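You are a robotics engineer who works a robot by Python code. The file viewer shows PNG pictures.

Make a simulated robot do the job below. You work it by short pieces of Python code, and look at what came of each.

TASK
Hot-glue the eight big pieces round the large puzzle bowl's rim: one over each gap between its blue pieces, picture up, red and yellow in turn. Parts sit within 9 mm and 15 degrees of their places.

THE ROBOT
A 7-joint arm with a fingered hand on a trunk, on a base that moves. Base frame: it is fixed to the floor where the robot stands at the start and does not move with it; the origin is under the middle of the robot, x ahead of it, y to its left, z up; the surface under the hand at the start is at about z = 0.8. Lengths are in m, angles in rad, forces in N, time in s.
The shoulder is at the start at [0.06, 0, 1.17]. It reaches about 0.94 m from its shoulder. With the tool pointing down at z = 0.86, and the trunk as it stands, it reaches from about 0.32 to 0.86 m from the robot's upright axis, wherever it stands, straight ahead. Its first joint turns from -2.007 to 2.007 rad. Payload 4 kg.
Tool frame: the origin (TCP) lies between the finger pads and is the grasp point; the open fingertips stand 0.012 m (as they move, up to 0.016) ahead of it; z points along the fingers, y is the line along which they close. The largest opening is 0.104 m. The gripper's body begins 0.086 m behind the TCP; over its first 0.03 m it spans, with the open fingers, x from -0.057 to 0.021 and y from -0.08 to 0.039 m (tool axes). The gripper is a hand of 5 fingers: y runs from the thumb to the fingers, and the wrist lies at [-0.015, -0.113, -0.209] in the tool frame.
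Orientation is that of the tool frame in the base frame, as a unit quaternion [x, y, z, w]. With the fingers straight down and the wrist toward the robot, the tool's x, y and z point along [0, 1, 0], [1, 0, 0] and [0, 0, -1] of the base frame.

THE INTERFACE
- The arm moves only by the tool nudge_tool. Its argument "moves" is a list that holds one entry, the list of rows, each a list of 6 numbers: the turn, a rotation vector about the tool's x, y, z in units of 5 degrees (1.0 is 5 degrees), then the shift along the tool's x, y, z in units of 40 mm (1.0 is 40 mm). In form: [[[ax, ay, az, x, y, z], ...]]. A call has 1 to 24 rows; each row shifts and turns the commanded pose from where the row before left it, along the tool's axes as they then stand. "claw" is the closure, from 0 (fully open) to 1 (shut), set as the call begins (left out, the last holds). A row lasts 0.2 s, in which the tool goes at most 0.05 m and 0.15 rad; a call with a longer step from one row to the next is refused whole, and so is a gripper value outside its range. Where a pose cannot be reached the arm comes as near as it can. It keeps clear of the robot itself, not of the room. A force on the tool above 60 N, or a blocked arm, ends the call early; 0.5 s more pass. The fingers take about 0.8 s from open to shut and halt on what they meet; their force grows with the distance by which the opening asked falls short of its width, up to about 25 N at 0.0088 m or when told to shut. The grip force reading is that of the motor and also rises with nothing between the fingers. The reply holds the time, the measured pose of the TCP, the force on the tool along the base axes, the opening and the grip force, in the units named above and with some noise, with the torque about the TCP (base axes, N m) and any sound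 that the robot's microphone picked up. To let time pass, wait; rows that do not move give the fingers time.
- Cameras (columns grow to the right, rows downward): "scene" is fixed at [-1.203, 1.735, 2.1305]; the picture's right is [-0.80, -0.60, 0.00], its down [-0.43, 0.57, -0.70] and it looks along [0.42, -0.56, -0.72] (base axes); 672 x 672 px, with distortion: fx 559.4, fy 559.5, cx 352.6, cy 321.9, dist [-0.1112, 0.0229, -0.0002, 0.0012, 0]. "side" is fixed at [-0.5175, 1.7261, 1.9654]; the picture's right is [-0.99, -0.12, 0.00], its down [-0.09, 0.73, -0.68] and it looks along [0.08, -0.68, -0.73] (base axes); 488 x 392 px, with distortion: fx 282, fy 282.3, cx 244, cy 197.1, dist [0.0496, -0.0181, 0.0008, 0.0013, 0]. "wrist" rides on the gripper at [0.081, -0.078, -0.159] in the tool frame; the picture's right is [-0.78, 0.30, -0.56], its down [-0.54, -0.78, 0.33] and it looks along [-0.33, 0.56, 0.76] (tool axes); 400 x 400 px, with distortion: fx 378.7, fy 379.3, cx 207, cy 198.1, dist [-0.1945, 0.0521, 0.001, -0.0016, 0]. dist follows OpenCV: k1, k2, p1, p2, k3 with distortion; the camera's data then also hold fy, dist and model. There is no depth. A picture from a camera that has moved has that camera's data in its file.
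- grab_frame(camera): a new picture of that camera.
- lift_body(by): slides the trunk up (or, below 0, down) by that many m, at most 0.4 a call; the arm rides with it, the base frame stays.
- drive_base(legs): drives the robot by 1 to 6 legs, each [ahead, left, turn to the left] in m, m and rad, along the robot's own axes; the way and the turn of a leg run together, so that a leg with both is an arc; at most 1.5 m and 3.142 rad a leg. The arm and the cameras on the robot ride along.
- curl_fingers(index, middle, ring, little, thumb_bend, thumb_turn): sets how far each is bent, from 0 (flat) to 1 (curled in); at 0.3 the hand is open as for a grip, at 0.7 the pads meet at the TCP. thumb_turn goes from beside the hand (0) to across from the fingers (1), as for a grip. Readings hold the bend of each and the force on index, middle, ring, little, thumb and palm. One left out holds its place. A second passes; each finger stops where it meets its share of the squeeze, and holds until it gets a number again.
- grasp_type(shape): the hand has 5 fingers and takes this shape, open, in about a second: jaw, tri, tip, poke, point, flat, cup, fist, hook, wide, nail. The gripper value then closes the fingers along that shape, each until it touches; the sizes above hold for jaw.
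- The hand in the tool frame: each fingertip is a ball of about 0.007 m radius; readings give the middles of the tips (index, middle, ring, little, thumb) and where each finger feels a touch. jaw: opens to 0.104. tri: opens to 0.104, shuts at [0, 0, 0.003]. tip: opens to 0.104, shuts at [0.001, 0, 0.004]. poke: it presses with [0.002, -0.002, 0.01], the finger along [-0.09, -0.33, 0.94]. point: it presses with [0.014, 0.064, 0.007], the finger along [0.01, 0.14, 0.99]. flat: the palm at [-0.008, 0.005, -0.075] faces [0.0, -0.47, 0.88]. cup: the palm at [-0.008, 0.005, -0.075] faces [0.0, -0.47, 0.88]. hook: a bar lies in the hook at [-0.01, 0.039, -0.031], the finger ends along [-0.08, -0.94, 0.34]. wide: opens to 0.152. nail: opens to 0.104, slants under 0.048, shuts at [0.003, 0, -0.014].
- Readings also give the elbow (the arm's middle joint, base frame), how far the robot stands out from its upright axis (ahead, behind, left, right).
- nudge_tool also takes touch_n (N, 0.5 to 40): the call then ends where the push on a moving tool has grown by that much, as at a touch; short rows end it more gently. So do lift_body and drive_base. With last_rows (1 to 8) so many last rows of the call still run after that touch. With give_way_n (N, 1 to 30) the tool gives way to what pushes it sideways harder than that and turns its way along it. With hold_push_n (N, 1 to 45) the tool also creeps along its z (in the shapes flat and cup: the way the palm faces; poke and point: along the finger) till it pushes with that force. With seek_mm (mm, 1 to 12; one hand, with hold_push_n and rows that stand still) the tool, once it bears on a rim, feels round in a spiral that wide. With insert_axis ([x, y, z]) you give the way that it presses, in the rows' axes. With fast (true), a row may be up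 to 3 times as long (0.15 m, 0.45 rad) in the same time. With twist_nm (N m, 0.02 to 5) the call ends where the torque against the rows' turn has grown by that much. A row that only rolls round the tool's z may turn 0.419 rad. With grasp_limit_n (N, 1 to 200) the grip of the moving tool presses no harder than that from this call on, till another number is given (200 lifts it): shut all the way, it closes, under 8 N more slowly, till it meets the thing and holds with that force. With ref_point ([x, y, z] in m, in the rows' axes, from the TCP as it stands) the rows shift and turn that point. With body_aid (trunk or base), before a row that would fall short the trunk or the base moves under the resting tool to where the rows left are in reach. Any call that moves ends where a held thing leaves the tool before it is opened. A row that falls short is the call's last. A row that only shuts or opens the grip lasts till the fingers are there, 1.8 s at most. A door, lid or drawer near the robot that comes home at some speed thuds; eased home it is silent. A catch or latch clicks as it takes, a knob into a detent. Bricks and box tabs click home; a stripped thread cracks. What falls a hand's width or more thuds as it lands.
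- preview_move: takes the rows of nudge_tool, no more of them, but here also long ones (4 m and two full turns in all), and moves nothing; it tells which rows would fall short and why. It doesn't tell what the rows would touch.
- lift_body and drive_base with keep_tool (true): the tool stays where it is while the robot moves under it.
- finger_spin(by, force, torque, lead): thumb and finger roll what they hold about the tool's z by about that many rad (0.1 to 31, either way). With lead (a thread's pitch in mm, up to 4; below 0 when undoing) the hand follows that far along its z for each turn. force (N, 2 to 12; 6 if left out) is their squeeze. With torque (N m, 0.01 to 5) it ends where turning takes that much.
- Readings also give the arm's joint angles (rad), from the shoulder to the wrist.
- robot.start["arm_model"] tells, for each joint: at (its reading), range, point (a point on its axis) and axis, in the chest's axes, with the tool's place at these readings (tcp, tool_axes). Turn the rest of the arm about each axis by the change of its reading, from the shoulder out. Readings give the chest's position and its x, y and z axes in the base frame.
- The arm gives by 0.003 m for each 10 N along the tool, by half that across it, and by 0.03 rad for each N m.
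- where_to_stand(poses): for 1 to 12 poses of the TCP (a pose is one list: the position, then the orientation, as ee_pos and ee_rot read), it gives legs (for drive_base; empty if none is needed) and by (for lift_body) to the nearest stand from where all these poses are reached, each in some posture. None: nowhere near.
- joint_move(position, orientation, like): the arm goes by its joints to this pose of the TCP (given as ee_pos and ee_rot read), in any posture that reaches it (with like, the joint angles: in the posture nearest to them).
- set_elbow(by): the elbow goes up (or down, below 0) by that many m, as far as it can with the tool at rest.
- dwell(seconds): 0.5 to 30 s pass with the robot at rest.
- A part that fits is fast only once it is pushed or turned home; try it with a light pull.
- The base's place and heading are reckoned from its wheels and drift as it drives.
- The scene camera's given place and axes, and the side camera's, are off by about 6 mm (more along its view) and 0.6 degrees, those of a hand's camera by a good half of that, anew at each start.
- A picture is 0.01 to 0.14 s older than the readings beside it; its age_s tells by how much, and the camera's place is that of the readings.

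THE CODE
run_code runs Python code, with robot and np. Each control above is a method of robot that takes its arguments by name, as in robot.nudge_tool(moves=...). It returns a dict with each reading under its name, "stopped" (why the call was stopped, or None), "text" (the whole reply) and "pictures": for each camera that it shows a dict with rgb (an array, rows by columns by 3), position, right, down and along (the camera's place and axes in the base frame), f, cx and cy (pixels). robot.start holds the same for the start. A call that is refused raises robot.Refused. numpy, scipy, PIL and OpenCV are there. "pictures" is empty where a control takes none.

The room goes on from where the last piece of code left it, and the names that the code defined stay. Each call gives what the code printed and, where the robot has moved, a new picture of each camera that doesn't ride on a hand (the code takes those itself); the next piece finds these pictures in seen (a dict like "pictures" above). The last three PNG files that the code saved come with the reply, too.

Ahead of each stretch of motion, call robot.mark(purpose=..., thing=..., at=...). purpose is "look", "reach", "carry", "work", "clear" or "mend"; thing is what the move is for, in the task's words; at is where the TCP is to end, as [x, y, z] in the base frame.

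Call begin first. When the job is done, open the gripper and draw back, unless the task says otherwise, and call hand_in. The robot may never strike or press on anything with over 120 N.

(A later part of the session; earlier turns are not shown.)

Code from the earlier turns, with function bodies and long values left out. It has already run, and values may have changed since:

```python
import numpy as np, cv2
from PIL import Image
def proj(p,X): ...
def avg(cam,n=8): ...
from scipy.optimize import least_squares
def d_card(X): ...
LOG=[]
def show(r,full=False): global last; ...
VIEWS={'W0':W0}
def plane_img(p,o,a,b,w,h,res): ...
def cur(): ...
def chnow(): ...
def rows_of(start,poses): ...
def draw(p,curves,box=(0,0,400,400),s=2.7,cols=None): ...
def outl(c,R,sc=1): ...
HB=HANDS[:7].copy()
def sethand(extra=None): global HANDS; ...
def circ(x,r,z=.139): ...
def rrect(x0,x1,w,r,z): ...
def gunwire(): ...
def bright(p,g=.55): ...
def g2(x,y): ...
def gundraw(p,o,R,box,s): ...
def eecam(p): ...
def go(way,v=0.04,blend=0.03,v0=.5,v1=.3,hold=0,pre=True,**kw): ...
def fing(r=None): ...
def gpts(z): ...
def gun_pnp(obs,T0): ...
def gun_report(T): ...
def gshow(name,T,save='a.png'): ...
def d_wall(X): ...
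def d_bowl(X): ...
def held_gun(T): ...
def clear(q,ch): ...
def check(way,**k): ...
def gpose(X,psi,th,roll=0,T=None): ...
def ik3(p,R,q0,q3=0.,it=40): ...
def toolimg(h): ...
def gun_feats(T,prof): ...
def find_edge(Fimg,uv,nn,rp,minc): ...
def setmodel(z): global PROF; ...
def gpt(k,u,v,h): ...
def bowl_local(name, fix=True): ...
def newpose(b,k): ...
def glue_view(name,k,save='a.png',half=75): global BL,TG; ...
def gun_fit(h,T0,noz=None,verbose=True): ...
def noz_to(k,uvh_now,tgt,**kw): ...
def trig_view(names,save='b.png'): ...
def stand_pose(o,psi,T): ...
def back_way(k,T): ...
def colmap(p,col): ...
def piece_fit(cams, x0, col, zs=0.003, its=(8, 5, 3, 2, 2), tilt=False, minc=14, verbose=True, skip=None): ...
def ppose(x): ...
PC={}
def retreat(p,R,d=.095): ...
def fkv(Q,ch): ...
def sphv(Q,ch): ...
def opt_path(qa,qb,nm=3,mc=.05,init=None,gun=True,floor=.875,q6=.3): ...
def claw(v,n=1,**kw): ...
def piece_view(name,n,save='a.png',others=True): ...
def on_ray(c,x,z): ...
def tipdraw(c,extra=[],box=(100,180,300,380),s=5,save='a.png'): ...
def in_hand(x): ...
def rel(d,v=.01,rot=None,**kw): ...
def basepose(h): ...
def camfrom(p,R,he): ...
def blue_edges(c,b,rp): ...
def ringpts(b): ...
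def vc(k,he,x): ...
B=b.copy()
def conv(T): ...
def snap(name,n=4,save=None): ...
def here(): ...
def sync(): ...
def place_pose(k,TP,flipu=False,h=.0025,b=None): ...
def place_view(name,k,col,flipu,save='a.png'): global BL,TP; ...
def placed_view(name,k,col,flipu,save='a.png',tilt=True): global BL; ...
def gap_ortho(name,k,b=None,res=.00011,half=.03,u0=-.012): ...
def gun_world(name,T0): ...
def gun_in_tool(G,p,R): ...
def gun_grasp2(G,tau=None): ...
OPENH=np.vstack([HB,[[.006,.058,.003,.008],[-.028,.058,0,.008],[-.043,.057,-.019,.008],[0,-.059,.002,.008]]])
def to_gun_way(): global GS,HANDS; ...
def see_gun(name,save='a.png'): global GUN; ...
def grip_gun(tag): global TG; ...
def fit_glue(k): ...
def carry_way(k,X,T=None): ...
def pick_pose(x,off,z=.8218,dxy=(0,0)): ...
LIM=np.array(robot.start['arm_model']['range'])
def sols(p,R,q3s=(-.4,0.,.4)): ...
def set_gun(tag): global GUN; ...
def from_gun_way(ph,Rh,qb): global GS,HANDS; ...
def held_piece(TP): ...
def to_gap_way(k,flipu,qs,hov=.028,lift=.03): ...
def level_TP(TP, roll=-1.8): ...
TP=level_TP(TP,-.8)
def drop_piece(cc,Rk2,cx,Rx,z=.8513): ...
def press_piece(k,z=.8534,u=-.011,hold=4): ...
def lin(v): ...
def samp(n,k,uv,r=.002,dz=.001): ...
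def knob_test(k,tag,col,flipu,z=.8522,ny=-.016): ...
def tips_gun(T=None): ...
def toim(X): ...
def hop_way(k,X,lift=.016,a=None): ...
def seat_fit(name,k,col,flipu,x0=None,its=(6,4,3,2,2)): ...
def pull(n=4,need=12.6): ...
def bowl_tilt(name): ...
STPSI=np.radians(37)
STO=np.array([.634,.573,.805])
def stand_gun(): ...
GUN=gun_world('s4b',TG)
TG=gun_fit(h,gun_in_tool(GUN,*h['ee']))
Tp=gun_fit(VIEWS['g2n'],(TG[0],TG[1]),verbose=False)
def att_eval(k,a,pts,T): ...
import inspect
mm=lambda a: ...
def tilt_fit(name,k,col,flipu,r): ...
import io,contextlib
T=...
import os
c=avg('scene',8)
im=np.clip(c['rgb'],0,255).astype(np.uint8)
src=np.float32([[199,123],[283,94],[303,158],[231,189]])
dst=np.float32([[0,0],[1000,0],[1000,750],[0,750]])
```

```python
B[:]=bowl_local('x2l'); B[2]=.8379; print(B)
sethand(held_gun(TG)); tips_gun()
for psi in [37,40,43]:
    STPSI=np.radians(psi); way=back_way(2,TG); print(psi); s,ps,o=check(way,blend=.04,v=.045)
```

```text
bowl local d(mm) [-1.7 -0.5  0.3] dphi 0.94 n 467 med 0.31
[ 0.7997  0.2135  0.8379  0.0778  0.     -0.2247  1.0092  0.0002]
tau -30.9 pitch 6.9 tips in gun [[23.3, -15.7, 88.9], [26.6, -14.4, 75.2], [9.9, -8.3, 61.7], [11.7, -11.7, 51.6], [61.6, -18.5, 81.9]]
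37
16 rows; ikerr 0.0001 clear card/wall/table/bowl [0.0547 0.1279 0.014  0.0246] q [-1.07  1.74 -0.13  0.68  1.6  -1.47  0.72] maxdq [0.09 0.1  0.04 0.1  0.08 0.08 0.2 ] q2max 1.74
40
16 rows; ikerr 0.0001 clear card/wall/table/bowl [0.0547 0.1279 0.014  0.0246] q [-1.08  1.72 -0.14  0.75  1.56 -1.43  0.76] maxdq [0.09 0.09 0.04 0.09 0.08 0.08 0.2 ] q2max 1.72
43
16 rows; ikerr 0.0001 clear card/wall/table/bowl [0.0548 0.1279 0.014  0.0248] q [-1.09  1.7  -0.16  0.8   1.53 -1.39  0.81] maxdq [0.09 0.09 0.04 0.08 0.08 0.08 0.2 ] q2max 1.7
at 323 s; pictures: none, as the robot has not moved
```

```python
STPSI=np.radians(38); way=back_way(2,TG)
robot.mark(purpose='carry',thing='glue gun back to its place',at=way[-1][0].round(3).tolist())
go(way,blend=.04,v=.045)
h=snap('s5a'); TG=gun_fit(h,TG); gun_report(TG); fing()
Image.fromarray(draw(bright(toolimg(h)),[],(0,0,400,400),1.8)).save('a.png')
```

```text
t 326.9 p [0.6951, 0.5635, 0.9018] F [-0.5, 0.5, -3.6] w 0.0242 g 27.5 ff [7.1, 7.4, 14.7, 0.1, 11.0, 15.5] stop None
  err [-0.0005 -0.0003 -0.0006] [-0.0024 -0.0024 -0.0026] q [-1.079, 1.726, -0.143, 0.719, 1.595, -1.456, 0.738]
   ['touch: [[0.0041, -0.0192, -0.0329], [-0.0094, -0.0211, -0.0321], [-0.026, -0.0165, -0.0477], -, [0.0047, -0.0255, -0.0644]]']
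gunfit n 32 15 rms 0.21 noz tool [ 60.7 -67.3  34.2] dir [ 0.114 -0.517  0.849] up [ 0.992  0.113 -0.065]
tool: noz [ 60.7 -67.3  34.2] handle top/bot [ 11.4  -7.1 -69. ] [-48.4 -12.3 -67.6] trig [  3.6 -27.  -37.7]
world: o [0.6365 0.5691 0.8159] ypr [38.3  0.3 -1.5] noz [0.7234 0.6422 0.9506]
  t 326.9 bend [0.87, 0.86, 0.91, 0.87, 0.44, 1.0] ff [7.1, 7.4, 14.7, 0.1, 11.0, 15.5] F [-0.5, 0.5, -3.6] tq [-0.01, -0.21, -0.01] 
   tips [[0.0037, -0.0146, -0.0322], [-0.0094, -0.0193, -0.0293], [-0.0242, -0.0178, -0.0459], [-0.0343, -0.0172, -0.042], [0.0011, -0.0327, 0.0023]] 
   touch: [[0.0041, -0.0192, -0.0329], [-0.0094, -0.0211, -0.0321], [-0.026, -0.0165, -0.0477], -, [0.0047, -0.0255, -0.0644]]
at 327 s; pictures: scene, side, a.png
```

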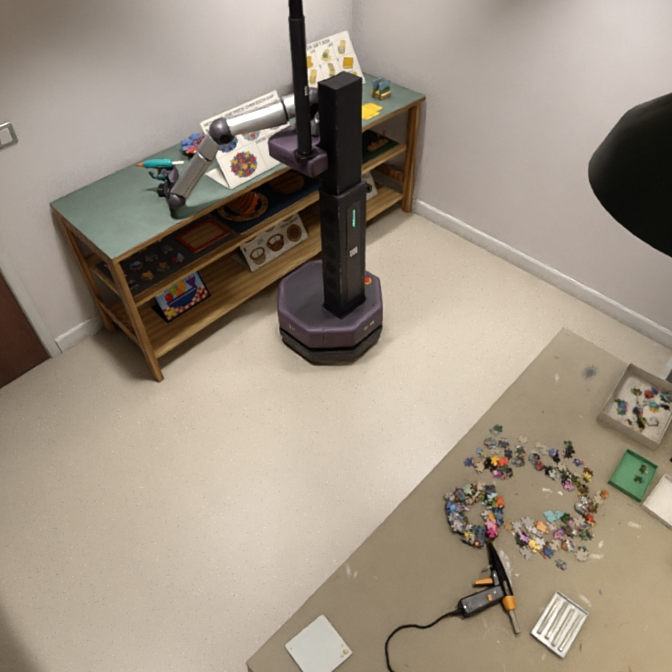

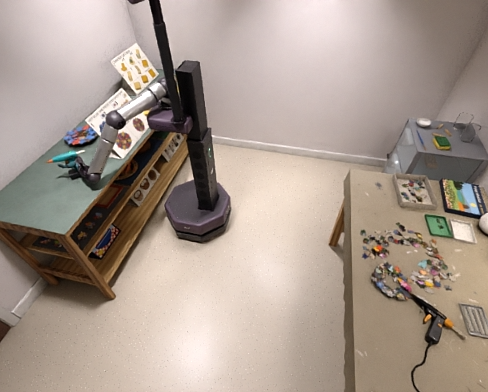

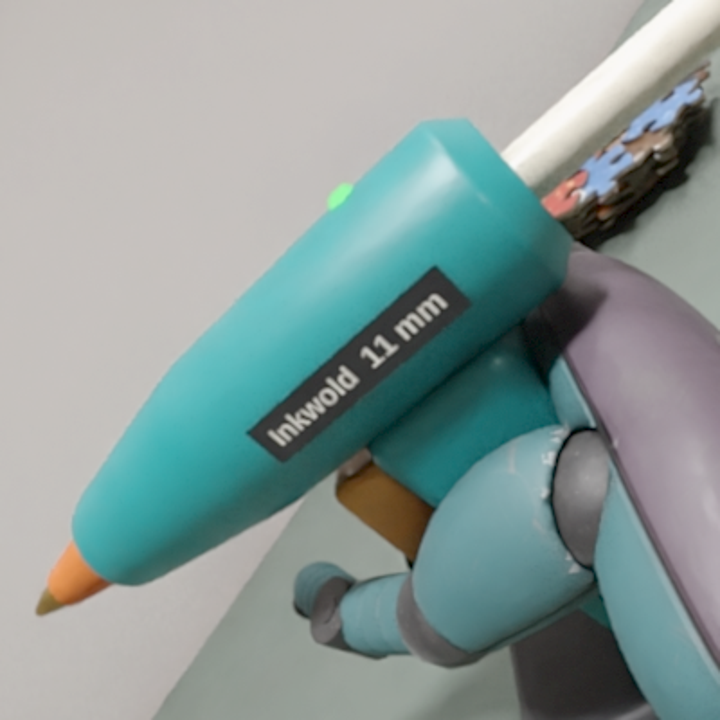

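```python
set_gun('s5b'); print(GUN, np.degrees(GUN[1]))
print({k:np.r_[v[:3].round(4),np.degrees(v[3]).round(1)].tolist() for k,v in PC.items()})
```

```text
t 327.8 p [0.697, 0.5604, 0.89] F [-0.1, -0.7, -3.9] w 0.0242 g 27.6 ff [7.0, 7.3, 14.7, 0.1, 11.0, 15.5] stop None
  err [ 0.0009 -0.0007 -0.0002] [-0.0023 -0.0038 -0.0019] q [-1.068, 1.758, -0.131, 0.677, 1.6, -1.452, 0.74]
   ['touch: [[0.0033, -0.0188, -0.0341], [-0.009, -0.0213, -0.0321], [-0.0255, -0.0165, -0.048], -, [0.005, -0.0249, -0.0637]]']
t 328.3 p [0.6971, 0.5602, 0.8895] F [1.3, -1.5, -2.0] w 0.0242 g 28.0 ff [6.9, 7.3, 14.4, 0.0, 11.1, 15.8] stop None
  err [ 0.001  -0.0009  0.0003] [-0.0025 -0.001  -0.0021] q [-1.068, 1.758, -0.131, 0.675, 1.6, -1.45, 0.738]
   ['touch: [[0.0039, -0.0193, -0.0343], [-0.0091, -0.0204, -0.032], [-0.0264, -0.0159, -0.0467], -, [0.0045, -0.0256, -0.0647]]']
t 333.8 p [0.6973, 0.5612, 0.889] F [0.0, -0.1, 0.9] w 0.098 g 0.1 ff [0.1, 0.0, 0.1, 0.1, 0.0, 0.5] stop None
  err [0.0012 0.0001 0.0004] [-0.0026  0.0018 -0.0023] q [-1.068, 1.761, -0.129, 0.672, 1.6, -1.45, 0.737]
  t 333.8 bend [0.32, 0.3, 0.3, 0.31, 0.33, 0.97] ff [0.1, 0.0, 0.1, 0.1, 0.0, 0.5] F [-0.93, -0.45, -0.18] tq [0.0, 0.01, 0.03] 
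   tips [[0.0061, 0.053, 0.0044], [-0.0102, 0.0584, 0.0042], [-0.0276, 0.06, -0.0001], [-0.0425, 0.057, -0.0195], [-0.0001, -0.0601, 0.0007]]
gunfit n 32 15 rms 0.21 noz tool [ 61.9 -63.   38.9] dir [ 0.113 -0.483  0.868] up [ 0.992  0.108 -0.068]
gun world [0.6406 0.5697 0.8051] ypr [35.7  0.1 -0.3]
(array([0.6406, 0.5697, 0.8051]), np.float64(0.6239416778771215)) 35.74922480467019
{'r1': [0.542, -0.1266, 0.8165, 17.8], 'y2': [0.47, -0.1463, 0.8141, 4.6], 'y1': [0.5543, -0.2034, 0.8155, 8.3], 'r3': [0.4754, -0.2205, 0.8155, 6.5], 'r5': [0.5696, -0.2782, 0.8155, 14.9], 'y3': [0.4915, -0.2943, 0.8155, 13.5], 'y4': [0.5857, -0.3528, 0.8155, 9.7], 'r4': [0.5064, -0.3697, 0.8155, 11.5]}
at 334 s; pictures: scene, side, a.png
```

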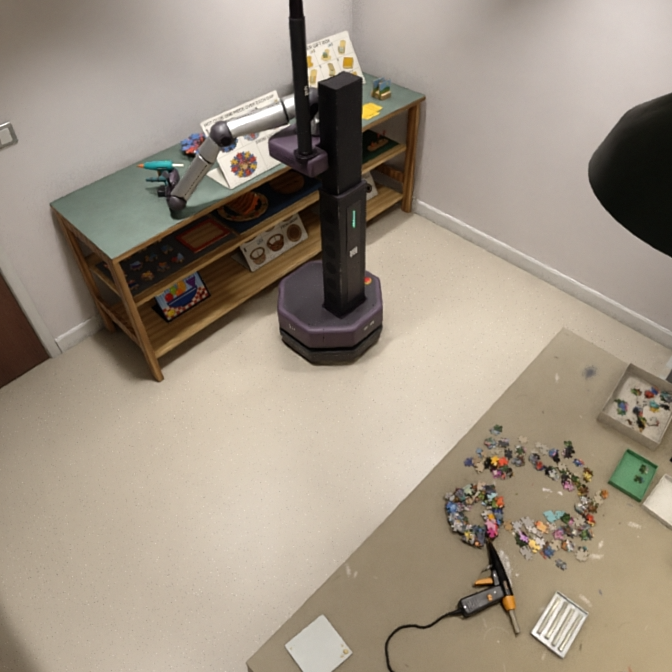

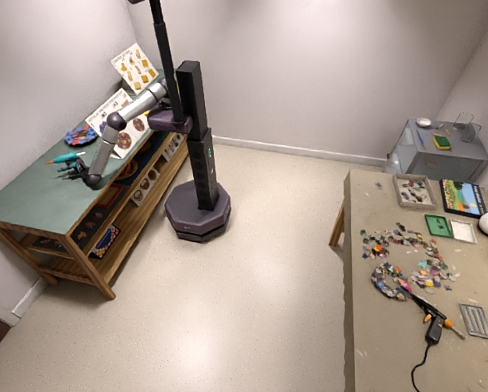

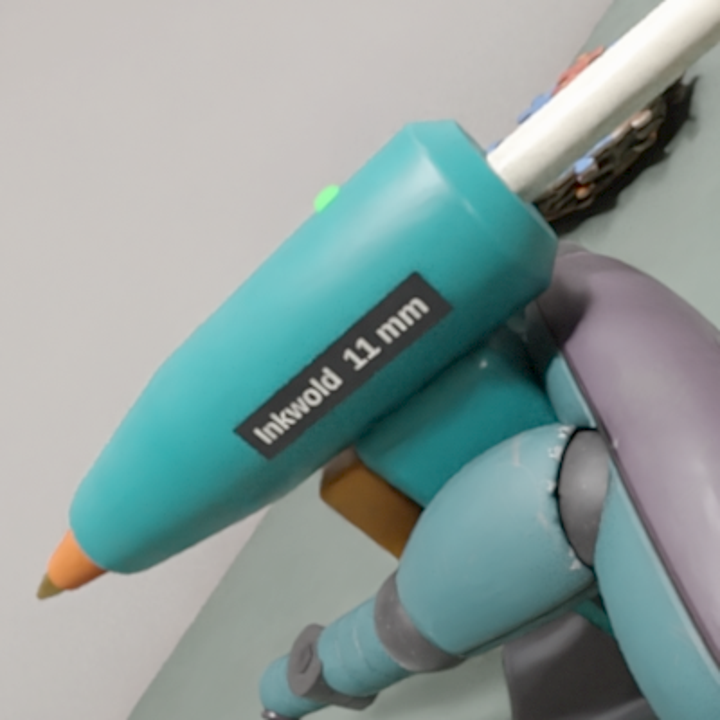

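```python
ch=chnow(); print(LIM.round(2).tolist())
HANDS=OPENH
def TP_of(off):
    x=np.array([0,0,.8155,0,0,0.]); p,R=pick_pose(x,off,z=.822); return R.T@(x[:3]+[0,0,.001]-p),R.T
def opts(p,R):
    return [(q.round(2).tolist(),np.round(clear(q,ch)[:2],3).tolist()) for q in sols(p,R,(0.,))]
for off in [-90,90,-26,26,0,154,206,180]:
    print('off',off)
    for n in ['r5','r4']: print('  pick',n,opts(*pick_pose(PC[n],off,z=.822)))
    for k in [0,4]:
        for fl in (True,False): print('  place',k,fl,opts(*place_pose(k,TP_of(off),fl)))
```

```text
[[-1.95, 1.95], [-0.31, 2.71], [-2.57, 2.57], [0.03, 2.65], [-2.86, 2.86], [-2.01, 2.01], [-3.0, 3.0]]
off -90
  pick r5 [([0.62, 1.27, 0.0, 1.23, -1.45, 0.35, 1.91], [0.059, 0.245]), ([0.62, 1.27, 0.0, 1.23, 1.69, -0.35, -1.23], [0.059, 0.245])]
  pick r4 [([0.81, 1.33, 0.0, 1.09, -1.25, 0.29, 1.6], [0.15, 0.29]), ([0.81, 1.33, 0.0, 1.09, 1.89, -0.29, -1.54], [0.151, 0.29])]
  place 0 True []
  place 0 False []
  place 4 True [([-0.32, 1.27, 0.0, 1.12, -0.85, 0.98, 2.19], [0.018, 0.149]), ([-0.32, 1.27, 0.0, 1.12, 2.29, -0.98, -0.95], [0.018, 0.149])]
  place 4 False [([0.07, 1.46, 0.0, 0.69, 0.66, 1.32, -2.2], [0.05, 0.132]), ([0.07, 1.46, 0.0, 0.69, -2.48, -1.32, 0.94], [0.05, 0.132])]
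off 90
  pick r5 []
  pick r4 []
  place 0 True []
  place 0 False []
  place 4 True [([0.07, 1.46, 0.0, 0.69, 0.66, 1.32, -2.2], [0.05, 0.132]), ([0.07, 1.46, 0.0, 0.69, -2.48, -1.32, 0.94], [0.05, 0.132])]
  place 4 False [([-0.32, 1.27, 0.0, 1.12, -0.85, 0.98, 2.19], [0.018, 0.149]), ([-0.32, 1.27, 0.0, 1.12, 2.29, -0.98, -0.95], [0.018, 0.149])]
off -26
  pick r5 [([0.85, 1.33, 0.0, 1.09, 1.19, 0.49, -1.79], [0.114, 0.248]), ([0.85, 1.33, 0.0, 1.09, -1.95, -0.49, 1.36], [0.114, 0.248])]
  pick r4 [([1.01, 1.43, 0.0, 0.85, 0.97, 0.62, -1.62], [0.206, 0.299]), ([1.01, 1.43, 0.0, 0.85, -2.17, -0.62, 1.52], [0.206, 0.299])]
  place 0 True []
  place 0 False [([-0.19, 1.47, 0.0, 0.66, -0.57, 0.42, 0.82], [0.044, -0.0]), ([-0.19, 1.47, 0.0, 0.66, 2.57, -0.42, -2.32], [0.044, -0.0])]
  place 4 True [([-0.16, 1.11, 0.0, 1.55, -2.26, 0.26, 2.54], [-0.022, 0.161]), ([-0.16, 1.11, 0.0, 1.55, 0.88, -0.26, -0.6], [-0.022, 0.161])]
  place 4 False []
off 26
  pick r5 [([0.88, 1.76, 0.0, 0.15, 0.68, 1.4, -1.89], [0.16, 0.237]), ([0.88, 1.76, 0.0, 0.15, -2.46, -1.4, 1.25], [0.16, 0.236])]
  pick r4 []
  place 0 True []
  place 0 False [([-0.03, 1.64, 0.0, 0.3, 0.64, 0.75, -1.08], [0.016, -0.013]), ([-0.03, 1.64, 0.0, 0.3, -2.5, -0.75, 2.06], [0.016, -0.013])]
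  place 4 True [([0.05, 1.16, 0.0, 1.4, 1.46, 0.46, -2.1], [0.002, 0.149]), ([0.05, 1.16, 0.0, 1.4, -1.68, -0.46, 1.04], [0.002, 0.149])]
  place 4 False []
off 0
  pick r5 [([0.89, 1.46, 0.0, 0.79, 0.89, 0.88, -1.84], [0.154, 0.238]), ([0.89, 1.46, 0.0, 0.79, -2.25, -0.88, 1.3], [0.154, 0.238])]
  pick r4 [([1.04, 1.65, 0.0, 0.37, 0.76, 1.09, -1.71], [0.234, 0.29]), ([1.04, 1.65, 0.0, 0.37, -2.38, -1.09, 1.43], [0.234, 0.29])]
  place 0 True []
  place 0 False [([-0.1, 1.48, 0.0, 0.65, 0.32, 0.36, -0.44], [0.048, -0.008])]
  place 4 True [([-0.04, 1.12, 0.0, 1.53, 2.42, 0.23, -2.61], [-0.019, 0.153]), ([-0.04, 1.12, 0.0, 1.53, -0.72, -0.23, 0.53], [-0.019, 0.153])]
  place 4 False []
off 154
  pick r5 []
  pick r4 []
  place 0 True [([-0.19, 1.47, 0.0, 0.66, -0.57, 0.42, 0.82], [0.044, -0.0]), ([-0.19, 1.47, 0.0, 0.66, 2.57, -0.42, -2.32], [0.044, -0.0])]
  place 0 False []
  place 4 True []
  place 4 False [([-0.16, 1.11, 0.0, 1.55, -2.26, 0.26, 2.54], [-0.022, 0.161]), ([-0.16, 1.11, 0.0, 1.55, 0.88, -0.26, -0.6], [-0.022, 0.161])]
off 206
  pick r5 [([0.52, 1.59, 0.0, 0.49, -0.68, 1.31, 2.07], [0.026, 0.174]), ([0.52, 1.59, 0.0, 0.49, 2.46, -1.31, -1.07], [0.026, 0.173])]
  pick r4 [([0.69, 1.75, 0.0, 0.17, -0.68, 1.38, 1.88], [0.078, 0.225]), ([0.69, 1.75, 0.0, 0.17, 2.46, -1.38, -1.26], [0.078, 0.225])]
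  place 0 True [([-0.03, 1.64, 0.0, 0.3, 0.64, 0.75, -1.08], [0.016, -0.013]), ([-0.03, 1.64, 0.0, 0.3, -2.5, -0.75, 2.06], [0.016, -0.013])]
  place 0 False []
  place 4 True []
  place 4 False [([0.05, 1.16, 0.0, 1.4, 1.46, 0.46, -2.1], [0.002, 0.149]), ([0.05, 1.16, 0.0, 1.4, -1.68, -0.46, 1.04], [0.002, 0.149])]
off 180
  pick r5 []
  pick r4 []
  place 0 True [([-0.1, 1.48, 0.0, 0.65, 0.32, 0.36, -0.44], [0.048, -0.008])]
  place 0 False []
  place 4 True []
  place 4 False [([-0.04, 1.12, 0.0, 1.53, 2.42, 0.23, -2.61], [-0.019, 0.153]), ([-0.04, 1.12, 0.0, 1.53, -0.72, -0.23, 0.53], [-0.019, 0.153])]
at 334 s; pictures: none, as the robot has not moved
```

```python
def crop_piece(name,x,res=.00025):
    c=eecam(VIEWS[name]); cc,Rx=ppose(x)
    u=proj(c,cc); 
    return np.clip(plane_img(c,cc+Rx@[.04,.03,0],-Rx[:,1],-Rx[:,0],.06,.08,res)[:320,:240].astype(float),0,255).astype(np.uint8),u
rows=[]
for n,x in PC.items():
    best=[]
    for v in ['P1','P2','P3','p2a','p2b','W2','W3','W4','H1','H2','W1']:
        c=eecam(VIEWS[v]); u=proj(c,x[:3]); d=np.linalg.norm(c['position']-x[:3])
        if 25<u[0]<375 and 25<u[1]<375 and (x[:3]-c['position'])@c['along']>0: best.append((d,v))
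    best.sort(); print(n,[(round(d,2),v) for d,v in best])
    ims=[crop_piece(v,x)[0] for d,v in best[:3]]
    while len(ims)<3: ims.append(np.zeros((320,240,3),np.uint8))
    rows.append(np.vstack(ims))
Image.fromarray(np.hstack(rows)).save('a.png')
```

```text
r1 [(np.float64(0.2), 'p2b'), (np.float64(0.26), 'p2a'), (np.float64(0.54), 'W1'), (np.float64(0.58), 'W2'), (np.float64(0.68), 'W3')]
y2 [(np.float64(0.19), 'p2b'), (np.float64(0.25), 'p2a'), (np.float64(0.53), 'W1')]
y1 [(np.float64(0.18), 'P3'), (np.float64(0.18), 'P2'), (np.float64(0.25), 'P1'), (np.float64(0.56), 'W1'), (np.float64(0.62), 'W2'), (np.float64(0.73), 'W3')]
r3 [(np.float64(0.2), 'P3'), (np.float64(0.2), 'P2'), (np.float64(0.26), 'P1'), (np.float64(0.55), 'W1')]
r5 [(np.float64(0.22), 'P3'), (np.float64(0.22), 'P2'), (np.float64(0.28), 'P1'), (np.float64(0.6), 'W1'), (np.float64(0.67), 'W2'), (np.float64(0.79), 'W3')]
y3 [(np.float64(0.24), 'P3'), (np.float64(0.24), 'P2'), (np.float64(0.29), 'P1'), (np.float64(0.59), 'W1')]
y4 [(np.float64(0.33), 'P1'), (np.float64(0.64), 'W1'), (np.float64(0.72), 'W2'), (np.float64(0.85), 'W3')]
r4 [(np.float64(0.29), 'P3'), (np.float64(0.29), 'P2'), (np.float64(0.34), 'P1'), (np.float64(0.63), 'W1')]
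at 334 s; pictures: a.png
```

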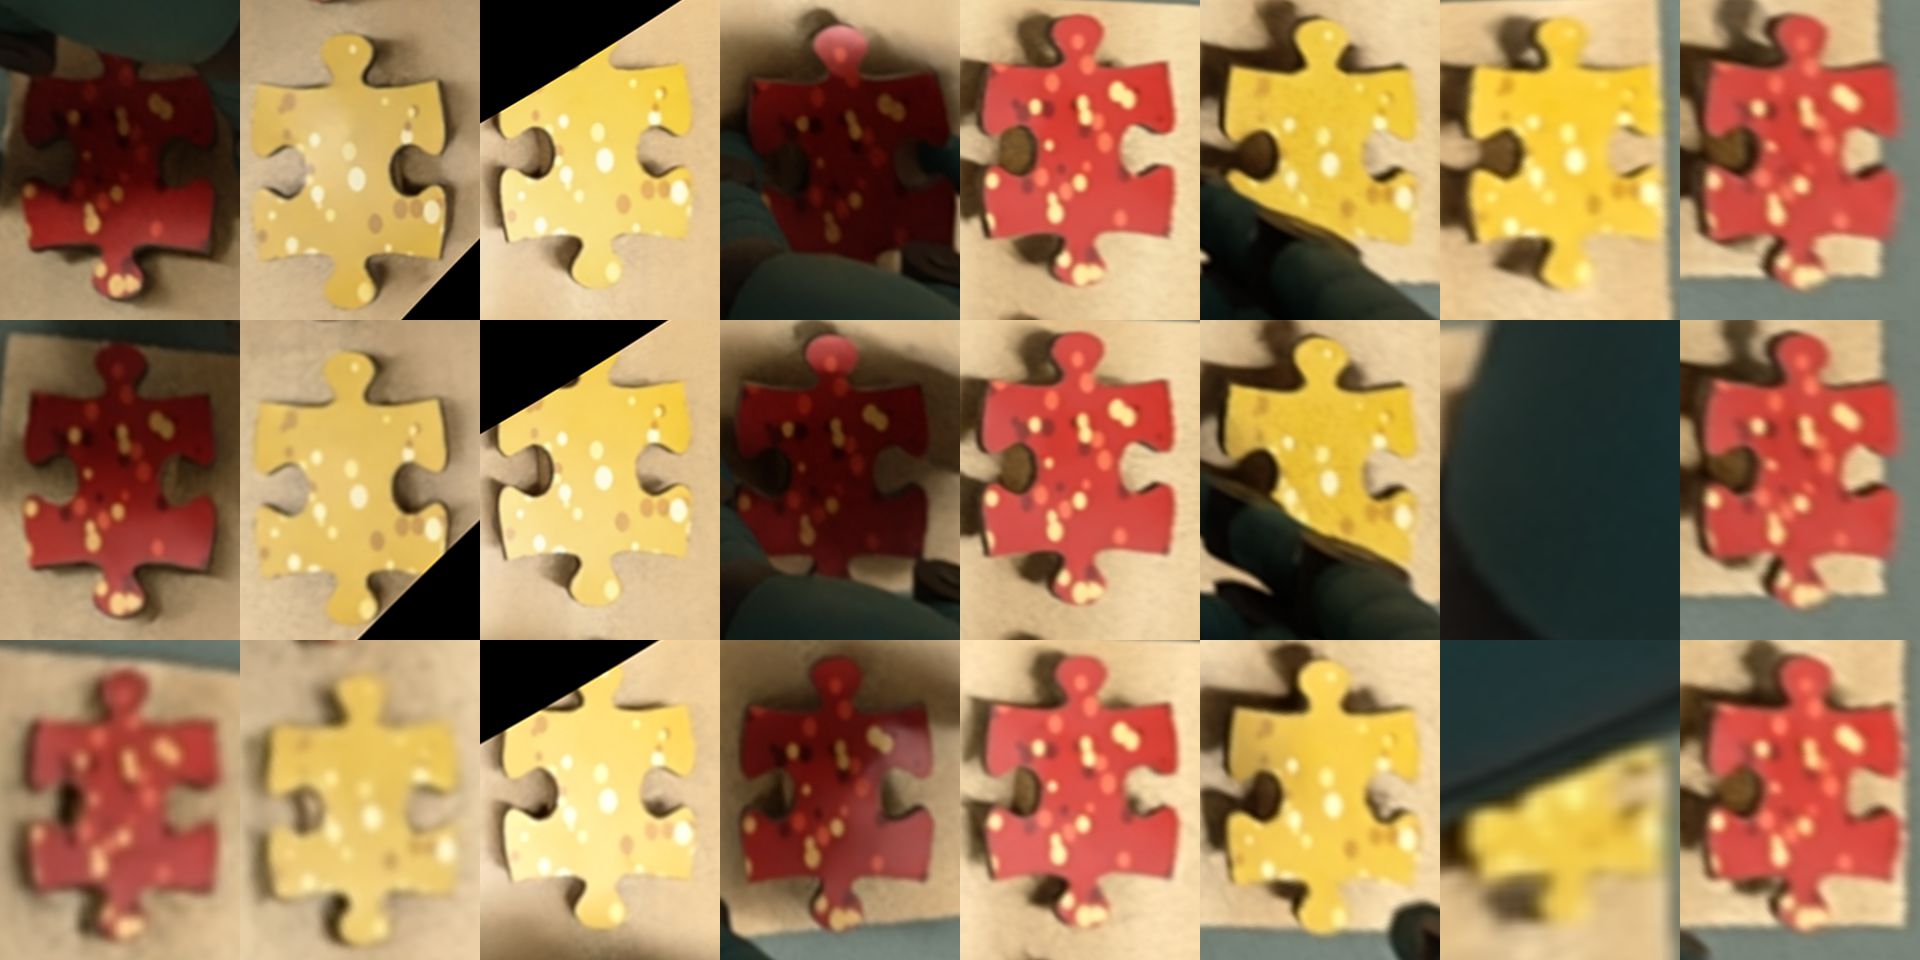

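```python
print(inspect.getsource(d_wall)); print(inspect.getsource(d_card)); print(HB.round(3).tolist()); print(OPENH.round(3).tolist())
seen_=set()
for r in LOG:
    if r.get('shape')=='tip':
        k=round(r['grip_width'],2)
        if k not in seen_: seen_.add(k); print(r['grip_width'],(np.array(r['fingertips'])*1e3).round(0).astype(int).tolist(),r['bend'] if 'bend' in r else '')
ys=np.linspace(-.1,.5,30); ims=[]
for n in ['x2m','g6a']:
    c=eecam(VIEWS[n]); ims.append(draw(bright(c,.8),[np.c_[.921+.125*ys,ys,np.full(30,.803)]],(0,0,400,400),2))
Image.fromarray(np.hstack(ims)).save('a.png')
ims=[]
for n in ['scene','side']:
    c=avg(n,6); P=np.c_[.921+.125*np.linspace(-.7,1.2,20),np.linspace(-.7,1.2,20),np.full(20,.803)]
    ims.append(draw(c['rgb'],[P,P*[1,1,0]],(0,40,400,440) if n=='scene' else (0,0,267,267),2 if n=='scene' else 800/267+1e-4))
Image.fromarray(np.hstack([i[:800] for i in ims])).save('b.png')
```

```text
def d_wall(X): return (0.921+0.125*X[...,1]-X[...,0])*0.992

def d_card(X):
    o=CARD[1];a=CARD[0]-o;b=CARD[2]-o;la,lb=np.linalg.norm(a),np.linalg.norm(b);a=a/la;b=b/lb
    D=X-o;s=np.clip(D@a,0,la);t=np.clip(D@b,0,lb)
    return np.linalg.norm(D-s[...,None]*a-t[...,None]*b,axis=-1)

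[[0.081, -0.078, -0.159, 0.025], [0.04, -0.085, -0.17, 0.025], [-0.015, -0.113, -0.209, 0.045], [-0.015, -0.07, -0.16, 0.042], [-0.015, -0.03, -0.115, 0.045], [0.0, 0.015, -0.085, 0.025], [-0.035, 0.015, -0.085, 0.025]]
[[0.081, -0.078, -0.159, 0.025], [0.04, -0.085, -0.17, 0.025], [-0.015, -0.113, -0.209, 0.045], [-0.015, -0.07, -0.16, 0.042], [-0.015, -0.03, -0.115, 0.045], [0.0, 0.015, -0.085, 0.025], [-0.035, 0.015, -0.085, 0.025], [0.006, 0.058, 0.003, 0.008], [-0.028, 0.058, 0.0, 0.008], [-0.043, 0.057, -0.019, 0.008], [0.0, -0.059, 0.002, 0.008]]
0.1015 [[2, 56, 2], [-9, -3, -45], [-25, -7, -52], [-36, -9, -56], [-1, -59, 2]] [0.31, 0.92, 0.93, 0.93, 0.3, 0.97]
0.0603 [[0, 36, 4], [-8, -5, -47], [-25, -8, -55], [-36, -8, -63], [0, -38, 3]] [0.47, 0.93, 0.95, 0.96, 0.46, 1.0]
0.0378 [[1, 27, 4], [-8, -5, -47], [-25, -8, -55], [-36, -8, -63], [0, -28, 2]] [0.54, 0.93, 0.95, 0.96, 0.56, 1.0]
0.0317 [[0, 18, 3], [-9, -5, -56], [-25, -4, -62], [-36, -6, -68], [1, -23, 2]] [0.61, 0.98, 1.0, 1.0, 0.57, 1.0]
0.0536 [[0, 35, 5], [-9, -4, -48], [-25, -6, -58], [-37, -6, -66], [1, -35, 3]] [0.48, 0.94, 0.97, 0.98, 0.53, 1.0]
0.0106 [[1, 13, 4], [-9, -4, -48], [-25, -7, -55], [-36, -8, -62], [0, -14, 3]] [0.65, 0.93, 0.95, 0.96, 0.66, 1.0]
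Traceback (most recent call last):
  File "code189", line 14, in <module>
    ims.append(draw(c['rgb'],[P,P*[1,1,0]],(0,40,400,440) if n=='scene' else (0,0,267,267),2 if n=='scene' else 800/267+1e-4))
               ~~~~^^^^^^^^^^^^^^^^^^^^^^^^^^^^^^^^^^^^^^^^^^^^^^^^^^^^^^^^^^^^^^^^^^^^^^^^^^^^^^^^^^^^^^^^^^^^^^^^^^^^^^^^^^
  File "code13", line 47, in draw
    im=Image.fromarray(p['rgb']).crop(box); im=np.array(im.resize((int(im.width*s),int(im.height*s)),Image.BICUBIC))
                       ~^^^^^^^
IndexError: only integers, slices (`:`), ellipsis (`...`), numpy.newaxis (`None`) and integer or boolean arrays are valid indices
at 334 s; pictures: a.png
```

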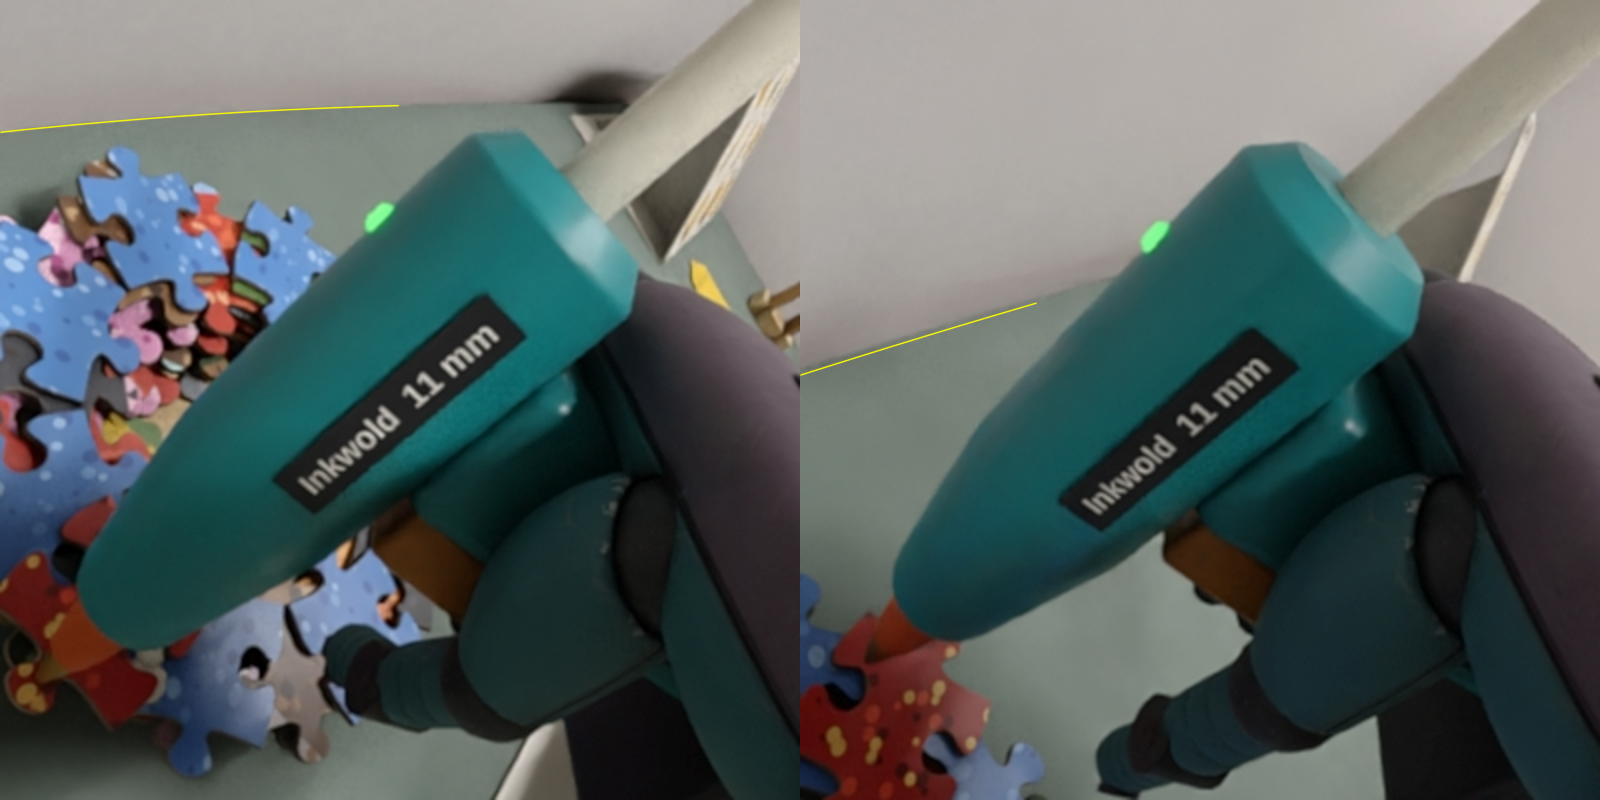

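```python
ph,Rh=pick_pose(PC['r4'],-90,z=.887); qb=ik3(ph,Rh,[0.81,1.2,0,1.1,1.89,-.29,-1.54])[0]; print(qb.round(2))
sync(); way,Q=from_gun_way(ph,Rh,qb); s,ps,o=check(way,v=.048,blend=.02); print(o[::3,5:].round(2))
rows=rows_of(s,ps); print(robot.preview_move(moves=[rows[:24]])['text'])
```

```text
[ 0.81  1.18  0.    1.18  2.08 -0.32 -1.74]
opt: card 0.054 wall 0.219 low 0.863 gun 0.023 len 1.15 [[0.59, 0.53, 0.92], [0.59, 0.52, 1.07], [0.61, 0.42, 1.13], [0.64, 0.24, 1.12], [0.65, 0.07, 1.08], [0.63, -0.1, 1.04], [0.58, -0.24, 0.97], [0.51, -0.37, 0.89]]
29 rows; ikerr 0.0001 clear card/wall/table/bowl [0.0529 0.2192 0.0259 0.1801] q [ 0.79  1.18 -0.03  1.18  2.12 -0.3  -1.76] maxdq [0.1  0.16 0.02 0.19 0.03 0.08 0.17] q2max 1.71
[[-1.1   1.71 -0.12  0.82  1.61 -1.47  0.82]
 [-1.2   1.4  -0.07  1.3   1.66 -1.53  0.94]
 [-1.13  0.95 -0.01  1.55  1.73 -1.49  0.48]
 [-0.88  0.64 -0.    1.75  1.82 -1.29  0.06]
 [-0.6   0.53 -0.06  1.84  1.88 -1.04 -0.24]
 [-0.31  0.53 -0.12  1.83  1.96 -0.81 -0.57]
 [-0.01  0.62 -0.15  1.72  2.04 -0.64 -0.95]
 [ 0.29  0.78 -0.12  1.56  2.11 -0.53 -1.29]
 [ 0.56  0.98 -0.07  1.37  2.13 -0.41 -1.56]
 [ 0.76  1.15 -0.03  1.21  2.12 -0.32 -1.73]]
every row is in reach
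fingertips at the last pose, as now bent (base frame): [[0.6, -0.291, 0.977], [0.584, -0.298, 0.976], [0.568, -0.302, 0.98], [0.551, -0.301, 0.998], [0.577, -0.18, 0.973]]
at 334 s; pictures: scene, side
```

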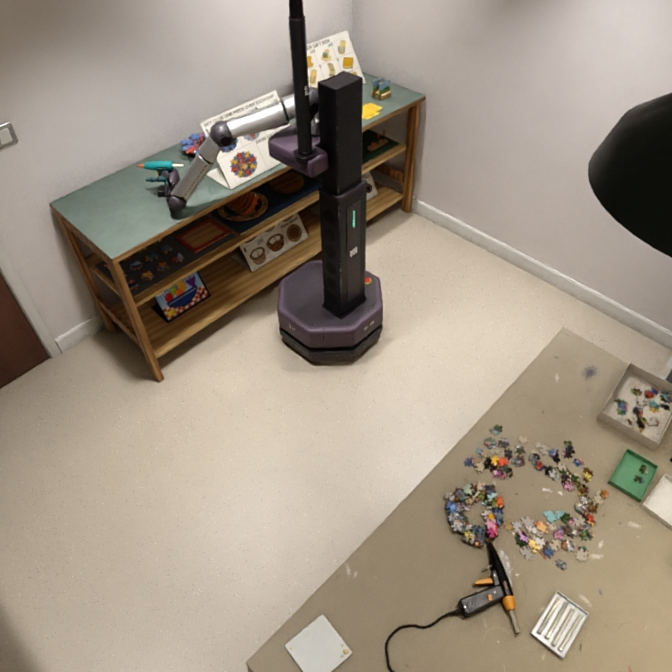

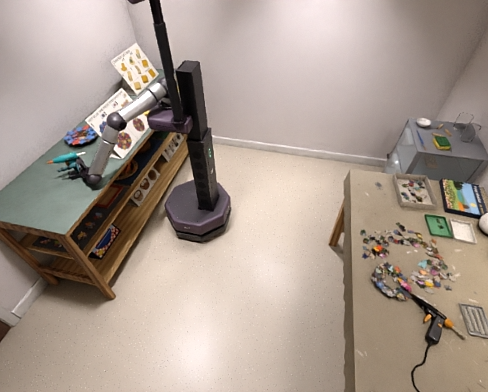

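```python
c=seen['scene']
def px2plane(c,uv,z):
    f=lambda xy: proj(c,np.r_[xy,z])-np.array(uv)
    return least_squares(f,[.6,-.3]).x
print('toy',[px2plane(c,uv,.805).round(3) for uv in [(374,97),(383,101),(390,96)]])
robot.mark(purpose='reach',thing='red piece',at=pick_pose(PC['r4'],-90,z=.822)[0].round(3).tolist())
go(way,v=.048,blend=.02,v1=.25)
show(robot.grasp_type(shape='tip')); sync()
x=piece_view('p3a','r4'); print(x)
```

```text
toy [array([ 0.53 , -0.774]), array([ 0.46 , -0.761]), array([ 0.466, -0.84 ])]
t 337.5 p [0.6463, 0.1518, 1.1014] F [0.2, 0.6, 0.2] w 0.098 g 0.0 ff [0.0, 0.0, 0.0, 0.1, 0.0, 0.0] stop None
t 341.4 p [0.505, -0.3701, 0.8849] F [0.1, 0.0, -0.4] w 0.098 g 0.0 ff [0.0, 0.1, 0.0, 0.0, 0.0, 0.0] stop None
  err [-0.0014 -0.0004 -0.0021] [-0.0026 -0.0012 -0.0027] q [0.789, 1.176, -0.035, 1.197, 2.082, -0.291, -1.714]
t 342.3 p [0.5051, -0.3698, 0.885] F [0.4, 0.4, 0.6] w 0.0949 g 0.1 ff [0.0, 0.0, 0.0, 0.0, 0.1, 0.0] stop None
piece r [ 0.5084 -0.3671  0.8155] ypr [10.5  0.  -0. ] n [124] med 0.24
[ 0.5084 -0.3671  0.8155  0.1824  0.     -0.    ]
at 343 s; pictures: scene, side, a.png
```

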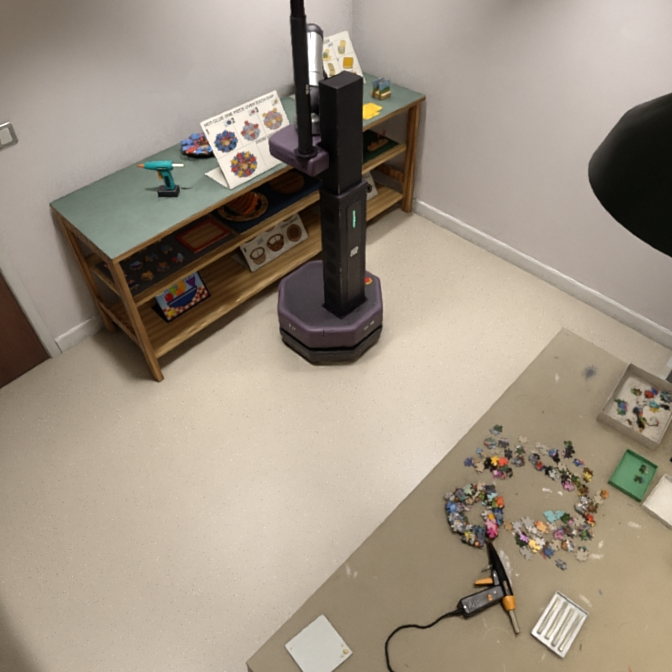

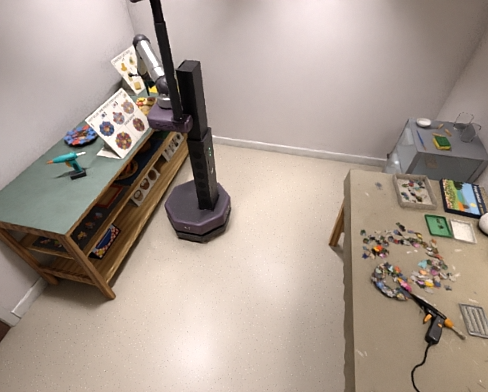

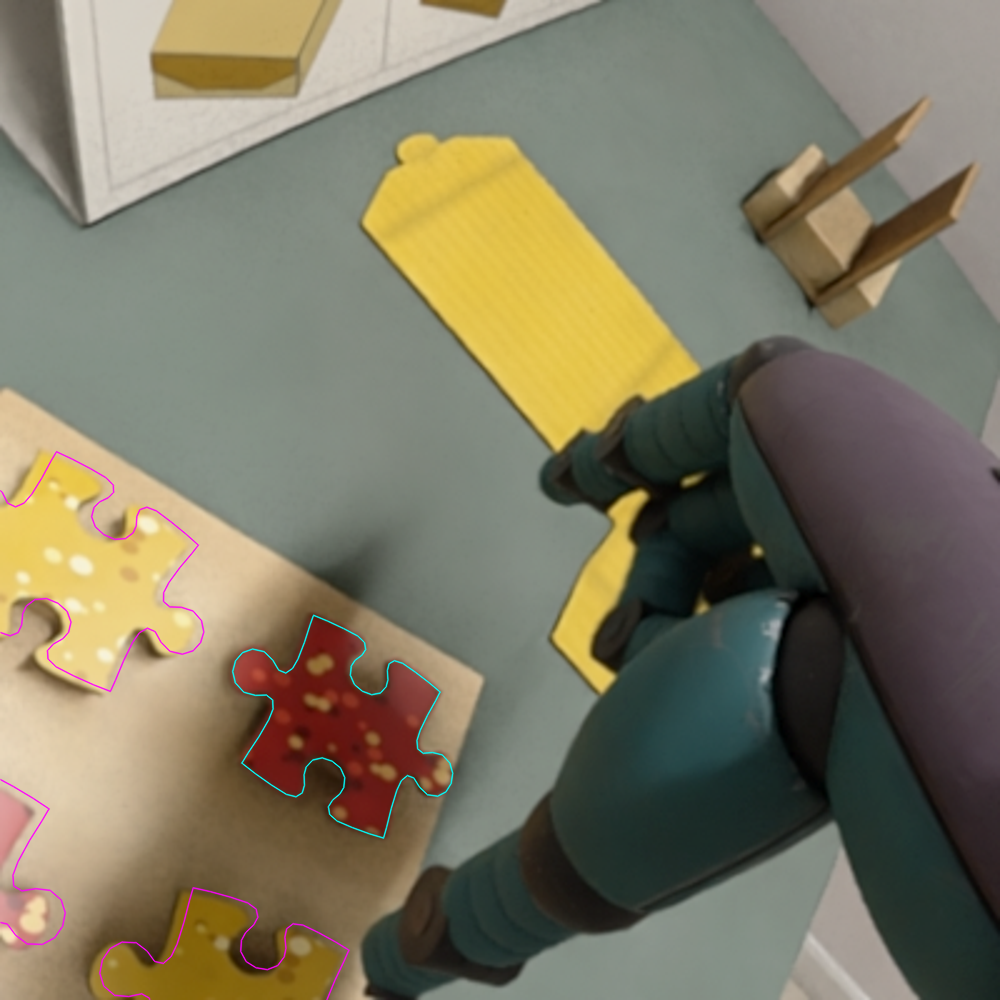

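```python
c=eecam(VIEWS['p3a']); print('card2',[px2plane(c,np.array(uv)/2.5,.803).round(3) for uv in [(85,225),(600,2),(2,130)]])
x=on_ray(c,x,.8165); XP=x.copy(); print(x)
pp,Rp=pick_pose(x,-90,z=.822)
go([(pp+[0,0,.022],Rp),(pp,Rp)],v=.022,blend=.01,v0=.6,v1=.25,claw=.44)
x2=piece_view('p3b','r4',others=False); x2=on_ray(eecam(VIEWS['p3b']),x2,.8165); print(x2); in_hand(x2); fing()
```

```text
card2 [array([ 0.657, -0.435]), array([ 0.615, -0.771]), array([ 0.697, -0.439])]
[ 0.5087 -0.3667  0.8165  0.1824  0.     -0.    ]
t 346.6 p [0.5084, -0.3671, 0.8216] F [-0.3, -0.2, 0.6] w 0.0577 g 0.0 ff [0.1, 0.0, 0.0, 0.0, 0.0, 0.1] stop None
  err [-0.0003 -0.0004 -0.0004] [ 0.0014 -0.001   0.0018] q [0.728, 1.33, -0.124, 1.108, 2.051, -0.241, -1.574]
piece r [ 0.5079 -0.3675  0.8154] ypr [10.4 -0.   0. ] n [116] med 0.28
[ 0.5084 -0.3668  0.8165  0.1819 -0.      0.    ]
tips in piece frame mm [[-0.5, -36.6, 2.4], [-0.1, 36.6, 0.9]]
  t 346.6 bend [0.47, 0.93, 0.95, 0.96, 0.49, 1.0] ff [0.1, 0.0, 0.0, 0.0, 0.0, 0.1] F [-0.3, -0.2, 0.6] tq [0.0, -0.01, -0.03] 
   tips [[-0.0006, 0.0362, 0.0038], [-0.0086, -0.003, -0.047], [-0.0248, -0.0067, -0.0558], [-0.037, -0.0079, -0.063], [0.0, -0.037, 0.0031]]
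at 347 s; pictures: scene, side, a.png
```

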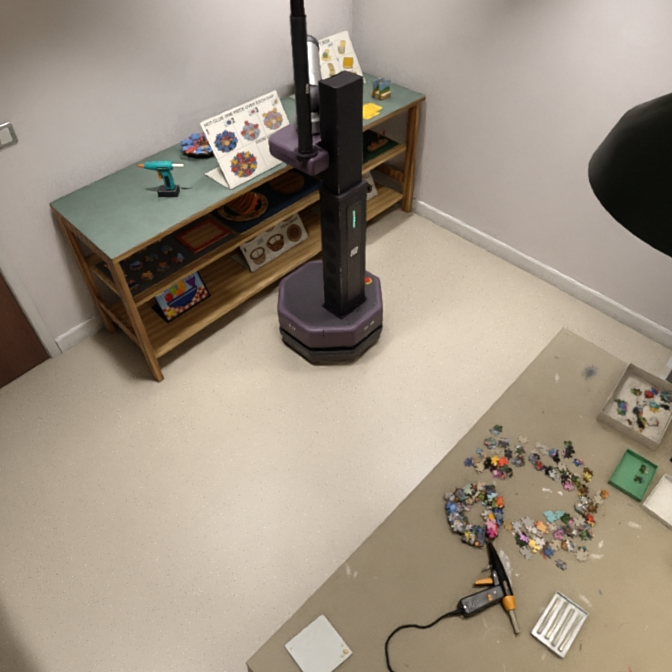

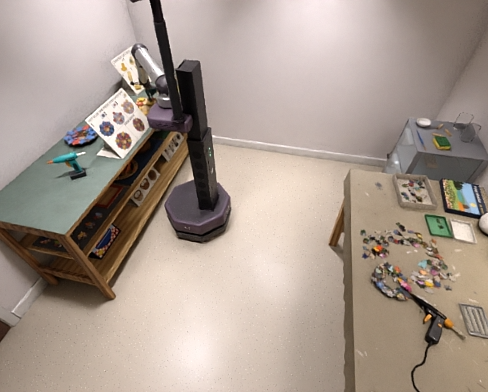

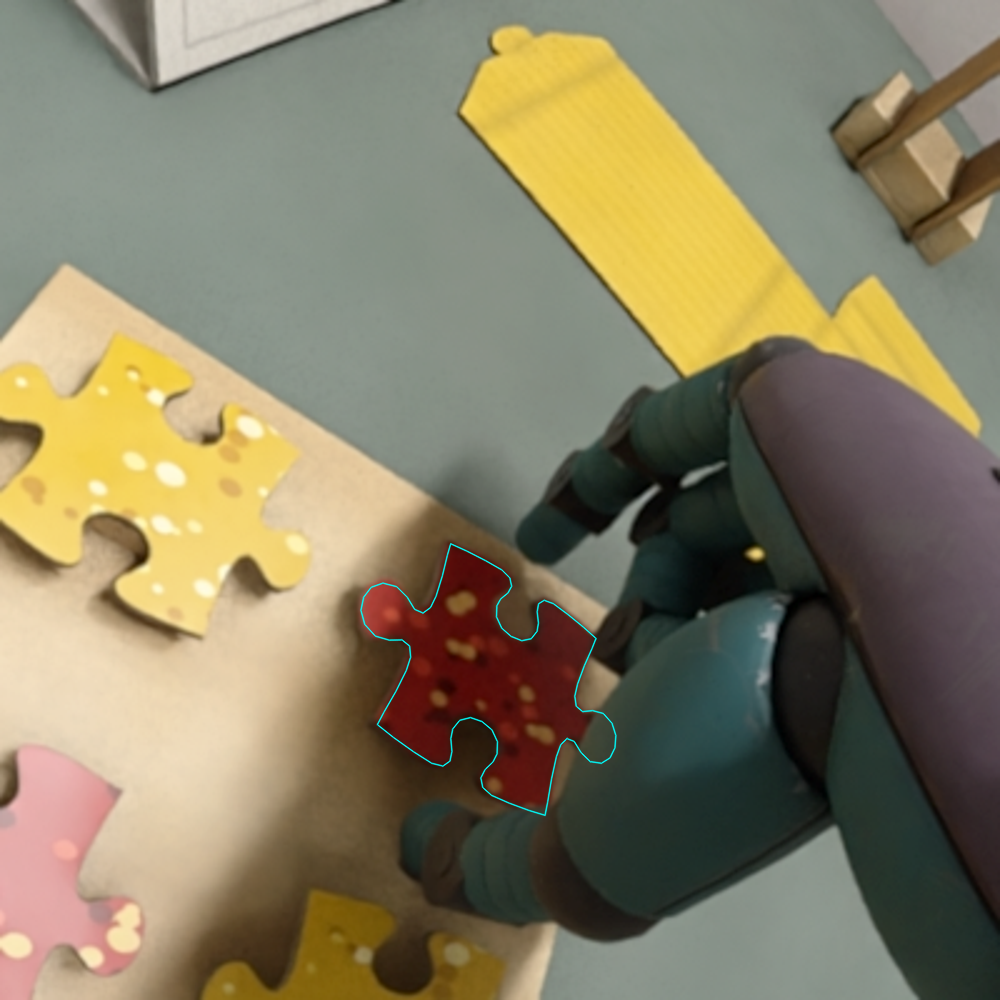

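```python
def pinch(tag,n,x):
    global TP
    show(robot.nudge_tool(moves=[[[0.]*6]*2],claw=1,grasp_limit_n=7)); fing()
    h=snap(tag); c=eecam(h); p,R=h['ee']
    xx=piece_fit([c],x,n[0],zs=.0007,tilt=True,its=(6,4,3,2,2)); cx,Rx=ppose(xx)
    TP=(R.T@(cx-p),R.T@Rx); in_hand(xx); print('TP',(TP[0]*1e3).round(1))
    u=proj(c,cx); Image.fromarray(draw(bright(c,.7),[outl(cx,Rx,B[6])],(110,170,310,370),4,[(0,255,255)])).save('a.png'); return xx
xx=pinch('p3c','r4',x2)
```

```text
t 348.3 p [0.5092, -0.367, 0.8212] F [0.4, -0.1, 0.4] w 0.037 g 7.2 ff [7.3, 0.0, 0.1, 0.0, 7.3, 0.0] stop None
  t 348.3 bend [0.56, 0.97, 0.99, 1.0, 0.54, 1.0] ff [7.3, 0.0, 0.1, 0.0, 7.3, 0.0] F [-0.07, 0.09, 0.07] tq [0.03, -0.01, -0.01] 
   tips [[0.0007, 0.0238, 0.0034], [-0.008, -0.0035, -0.0528], [-0.0251, -0.0073, -0.0615], [-0.0353, -0.0076, -0.0672], [-0.001, -0.0269, 0.0031]] 
   touch: [[0.0003, 0.0201, 0.0048], -, -, -, [0.0004, -0.0238, 0.0021]]
piece r [ 0.5083 -0.3667  0.8165] ypr [10.4  0.3  1.6] n [100] med 0.29
tips in piece frame mm [[1.6, -24.3, 2.7], [-0.2, 26.4, 0.1]]
TP [-1.1 -0.1  4.3]
at 348 s; pictures: scene, side, a.png
```

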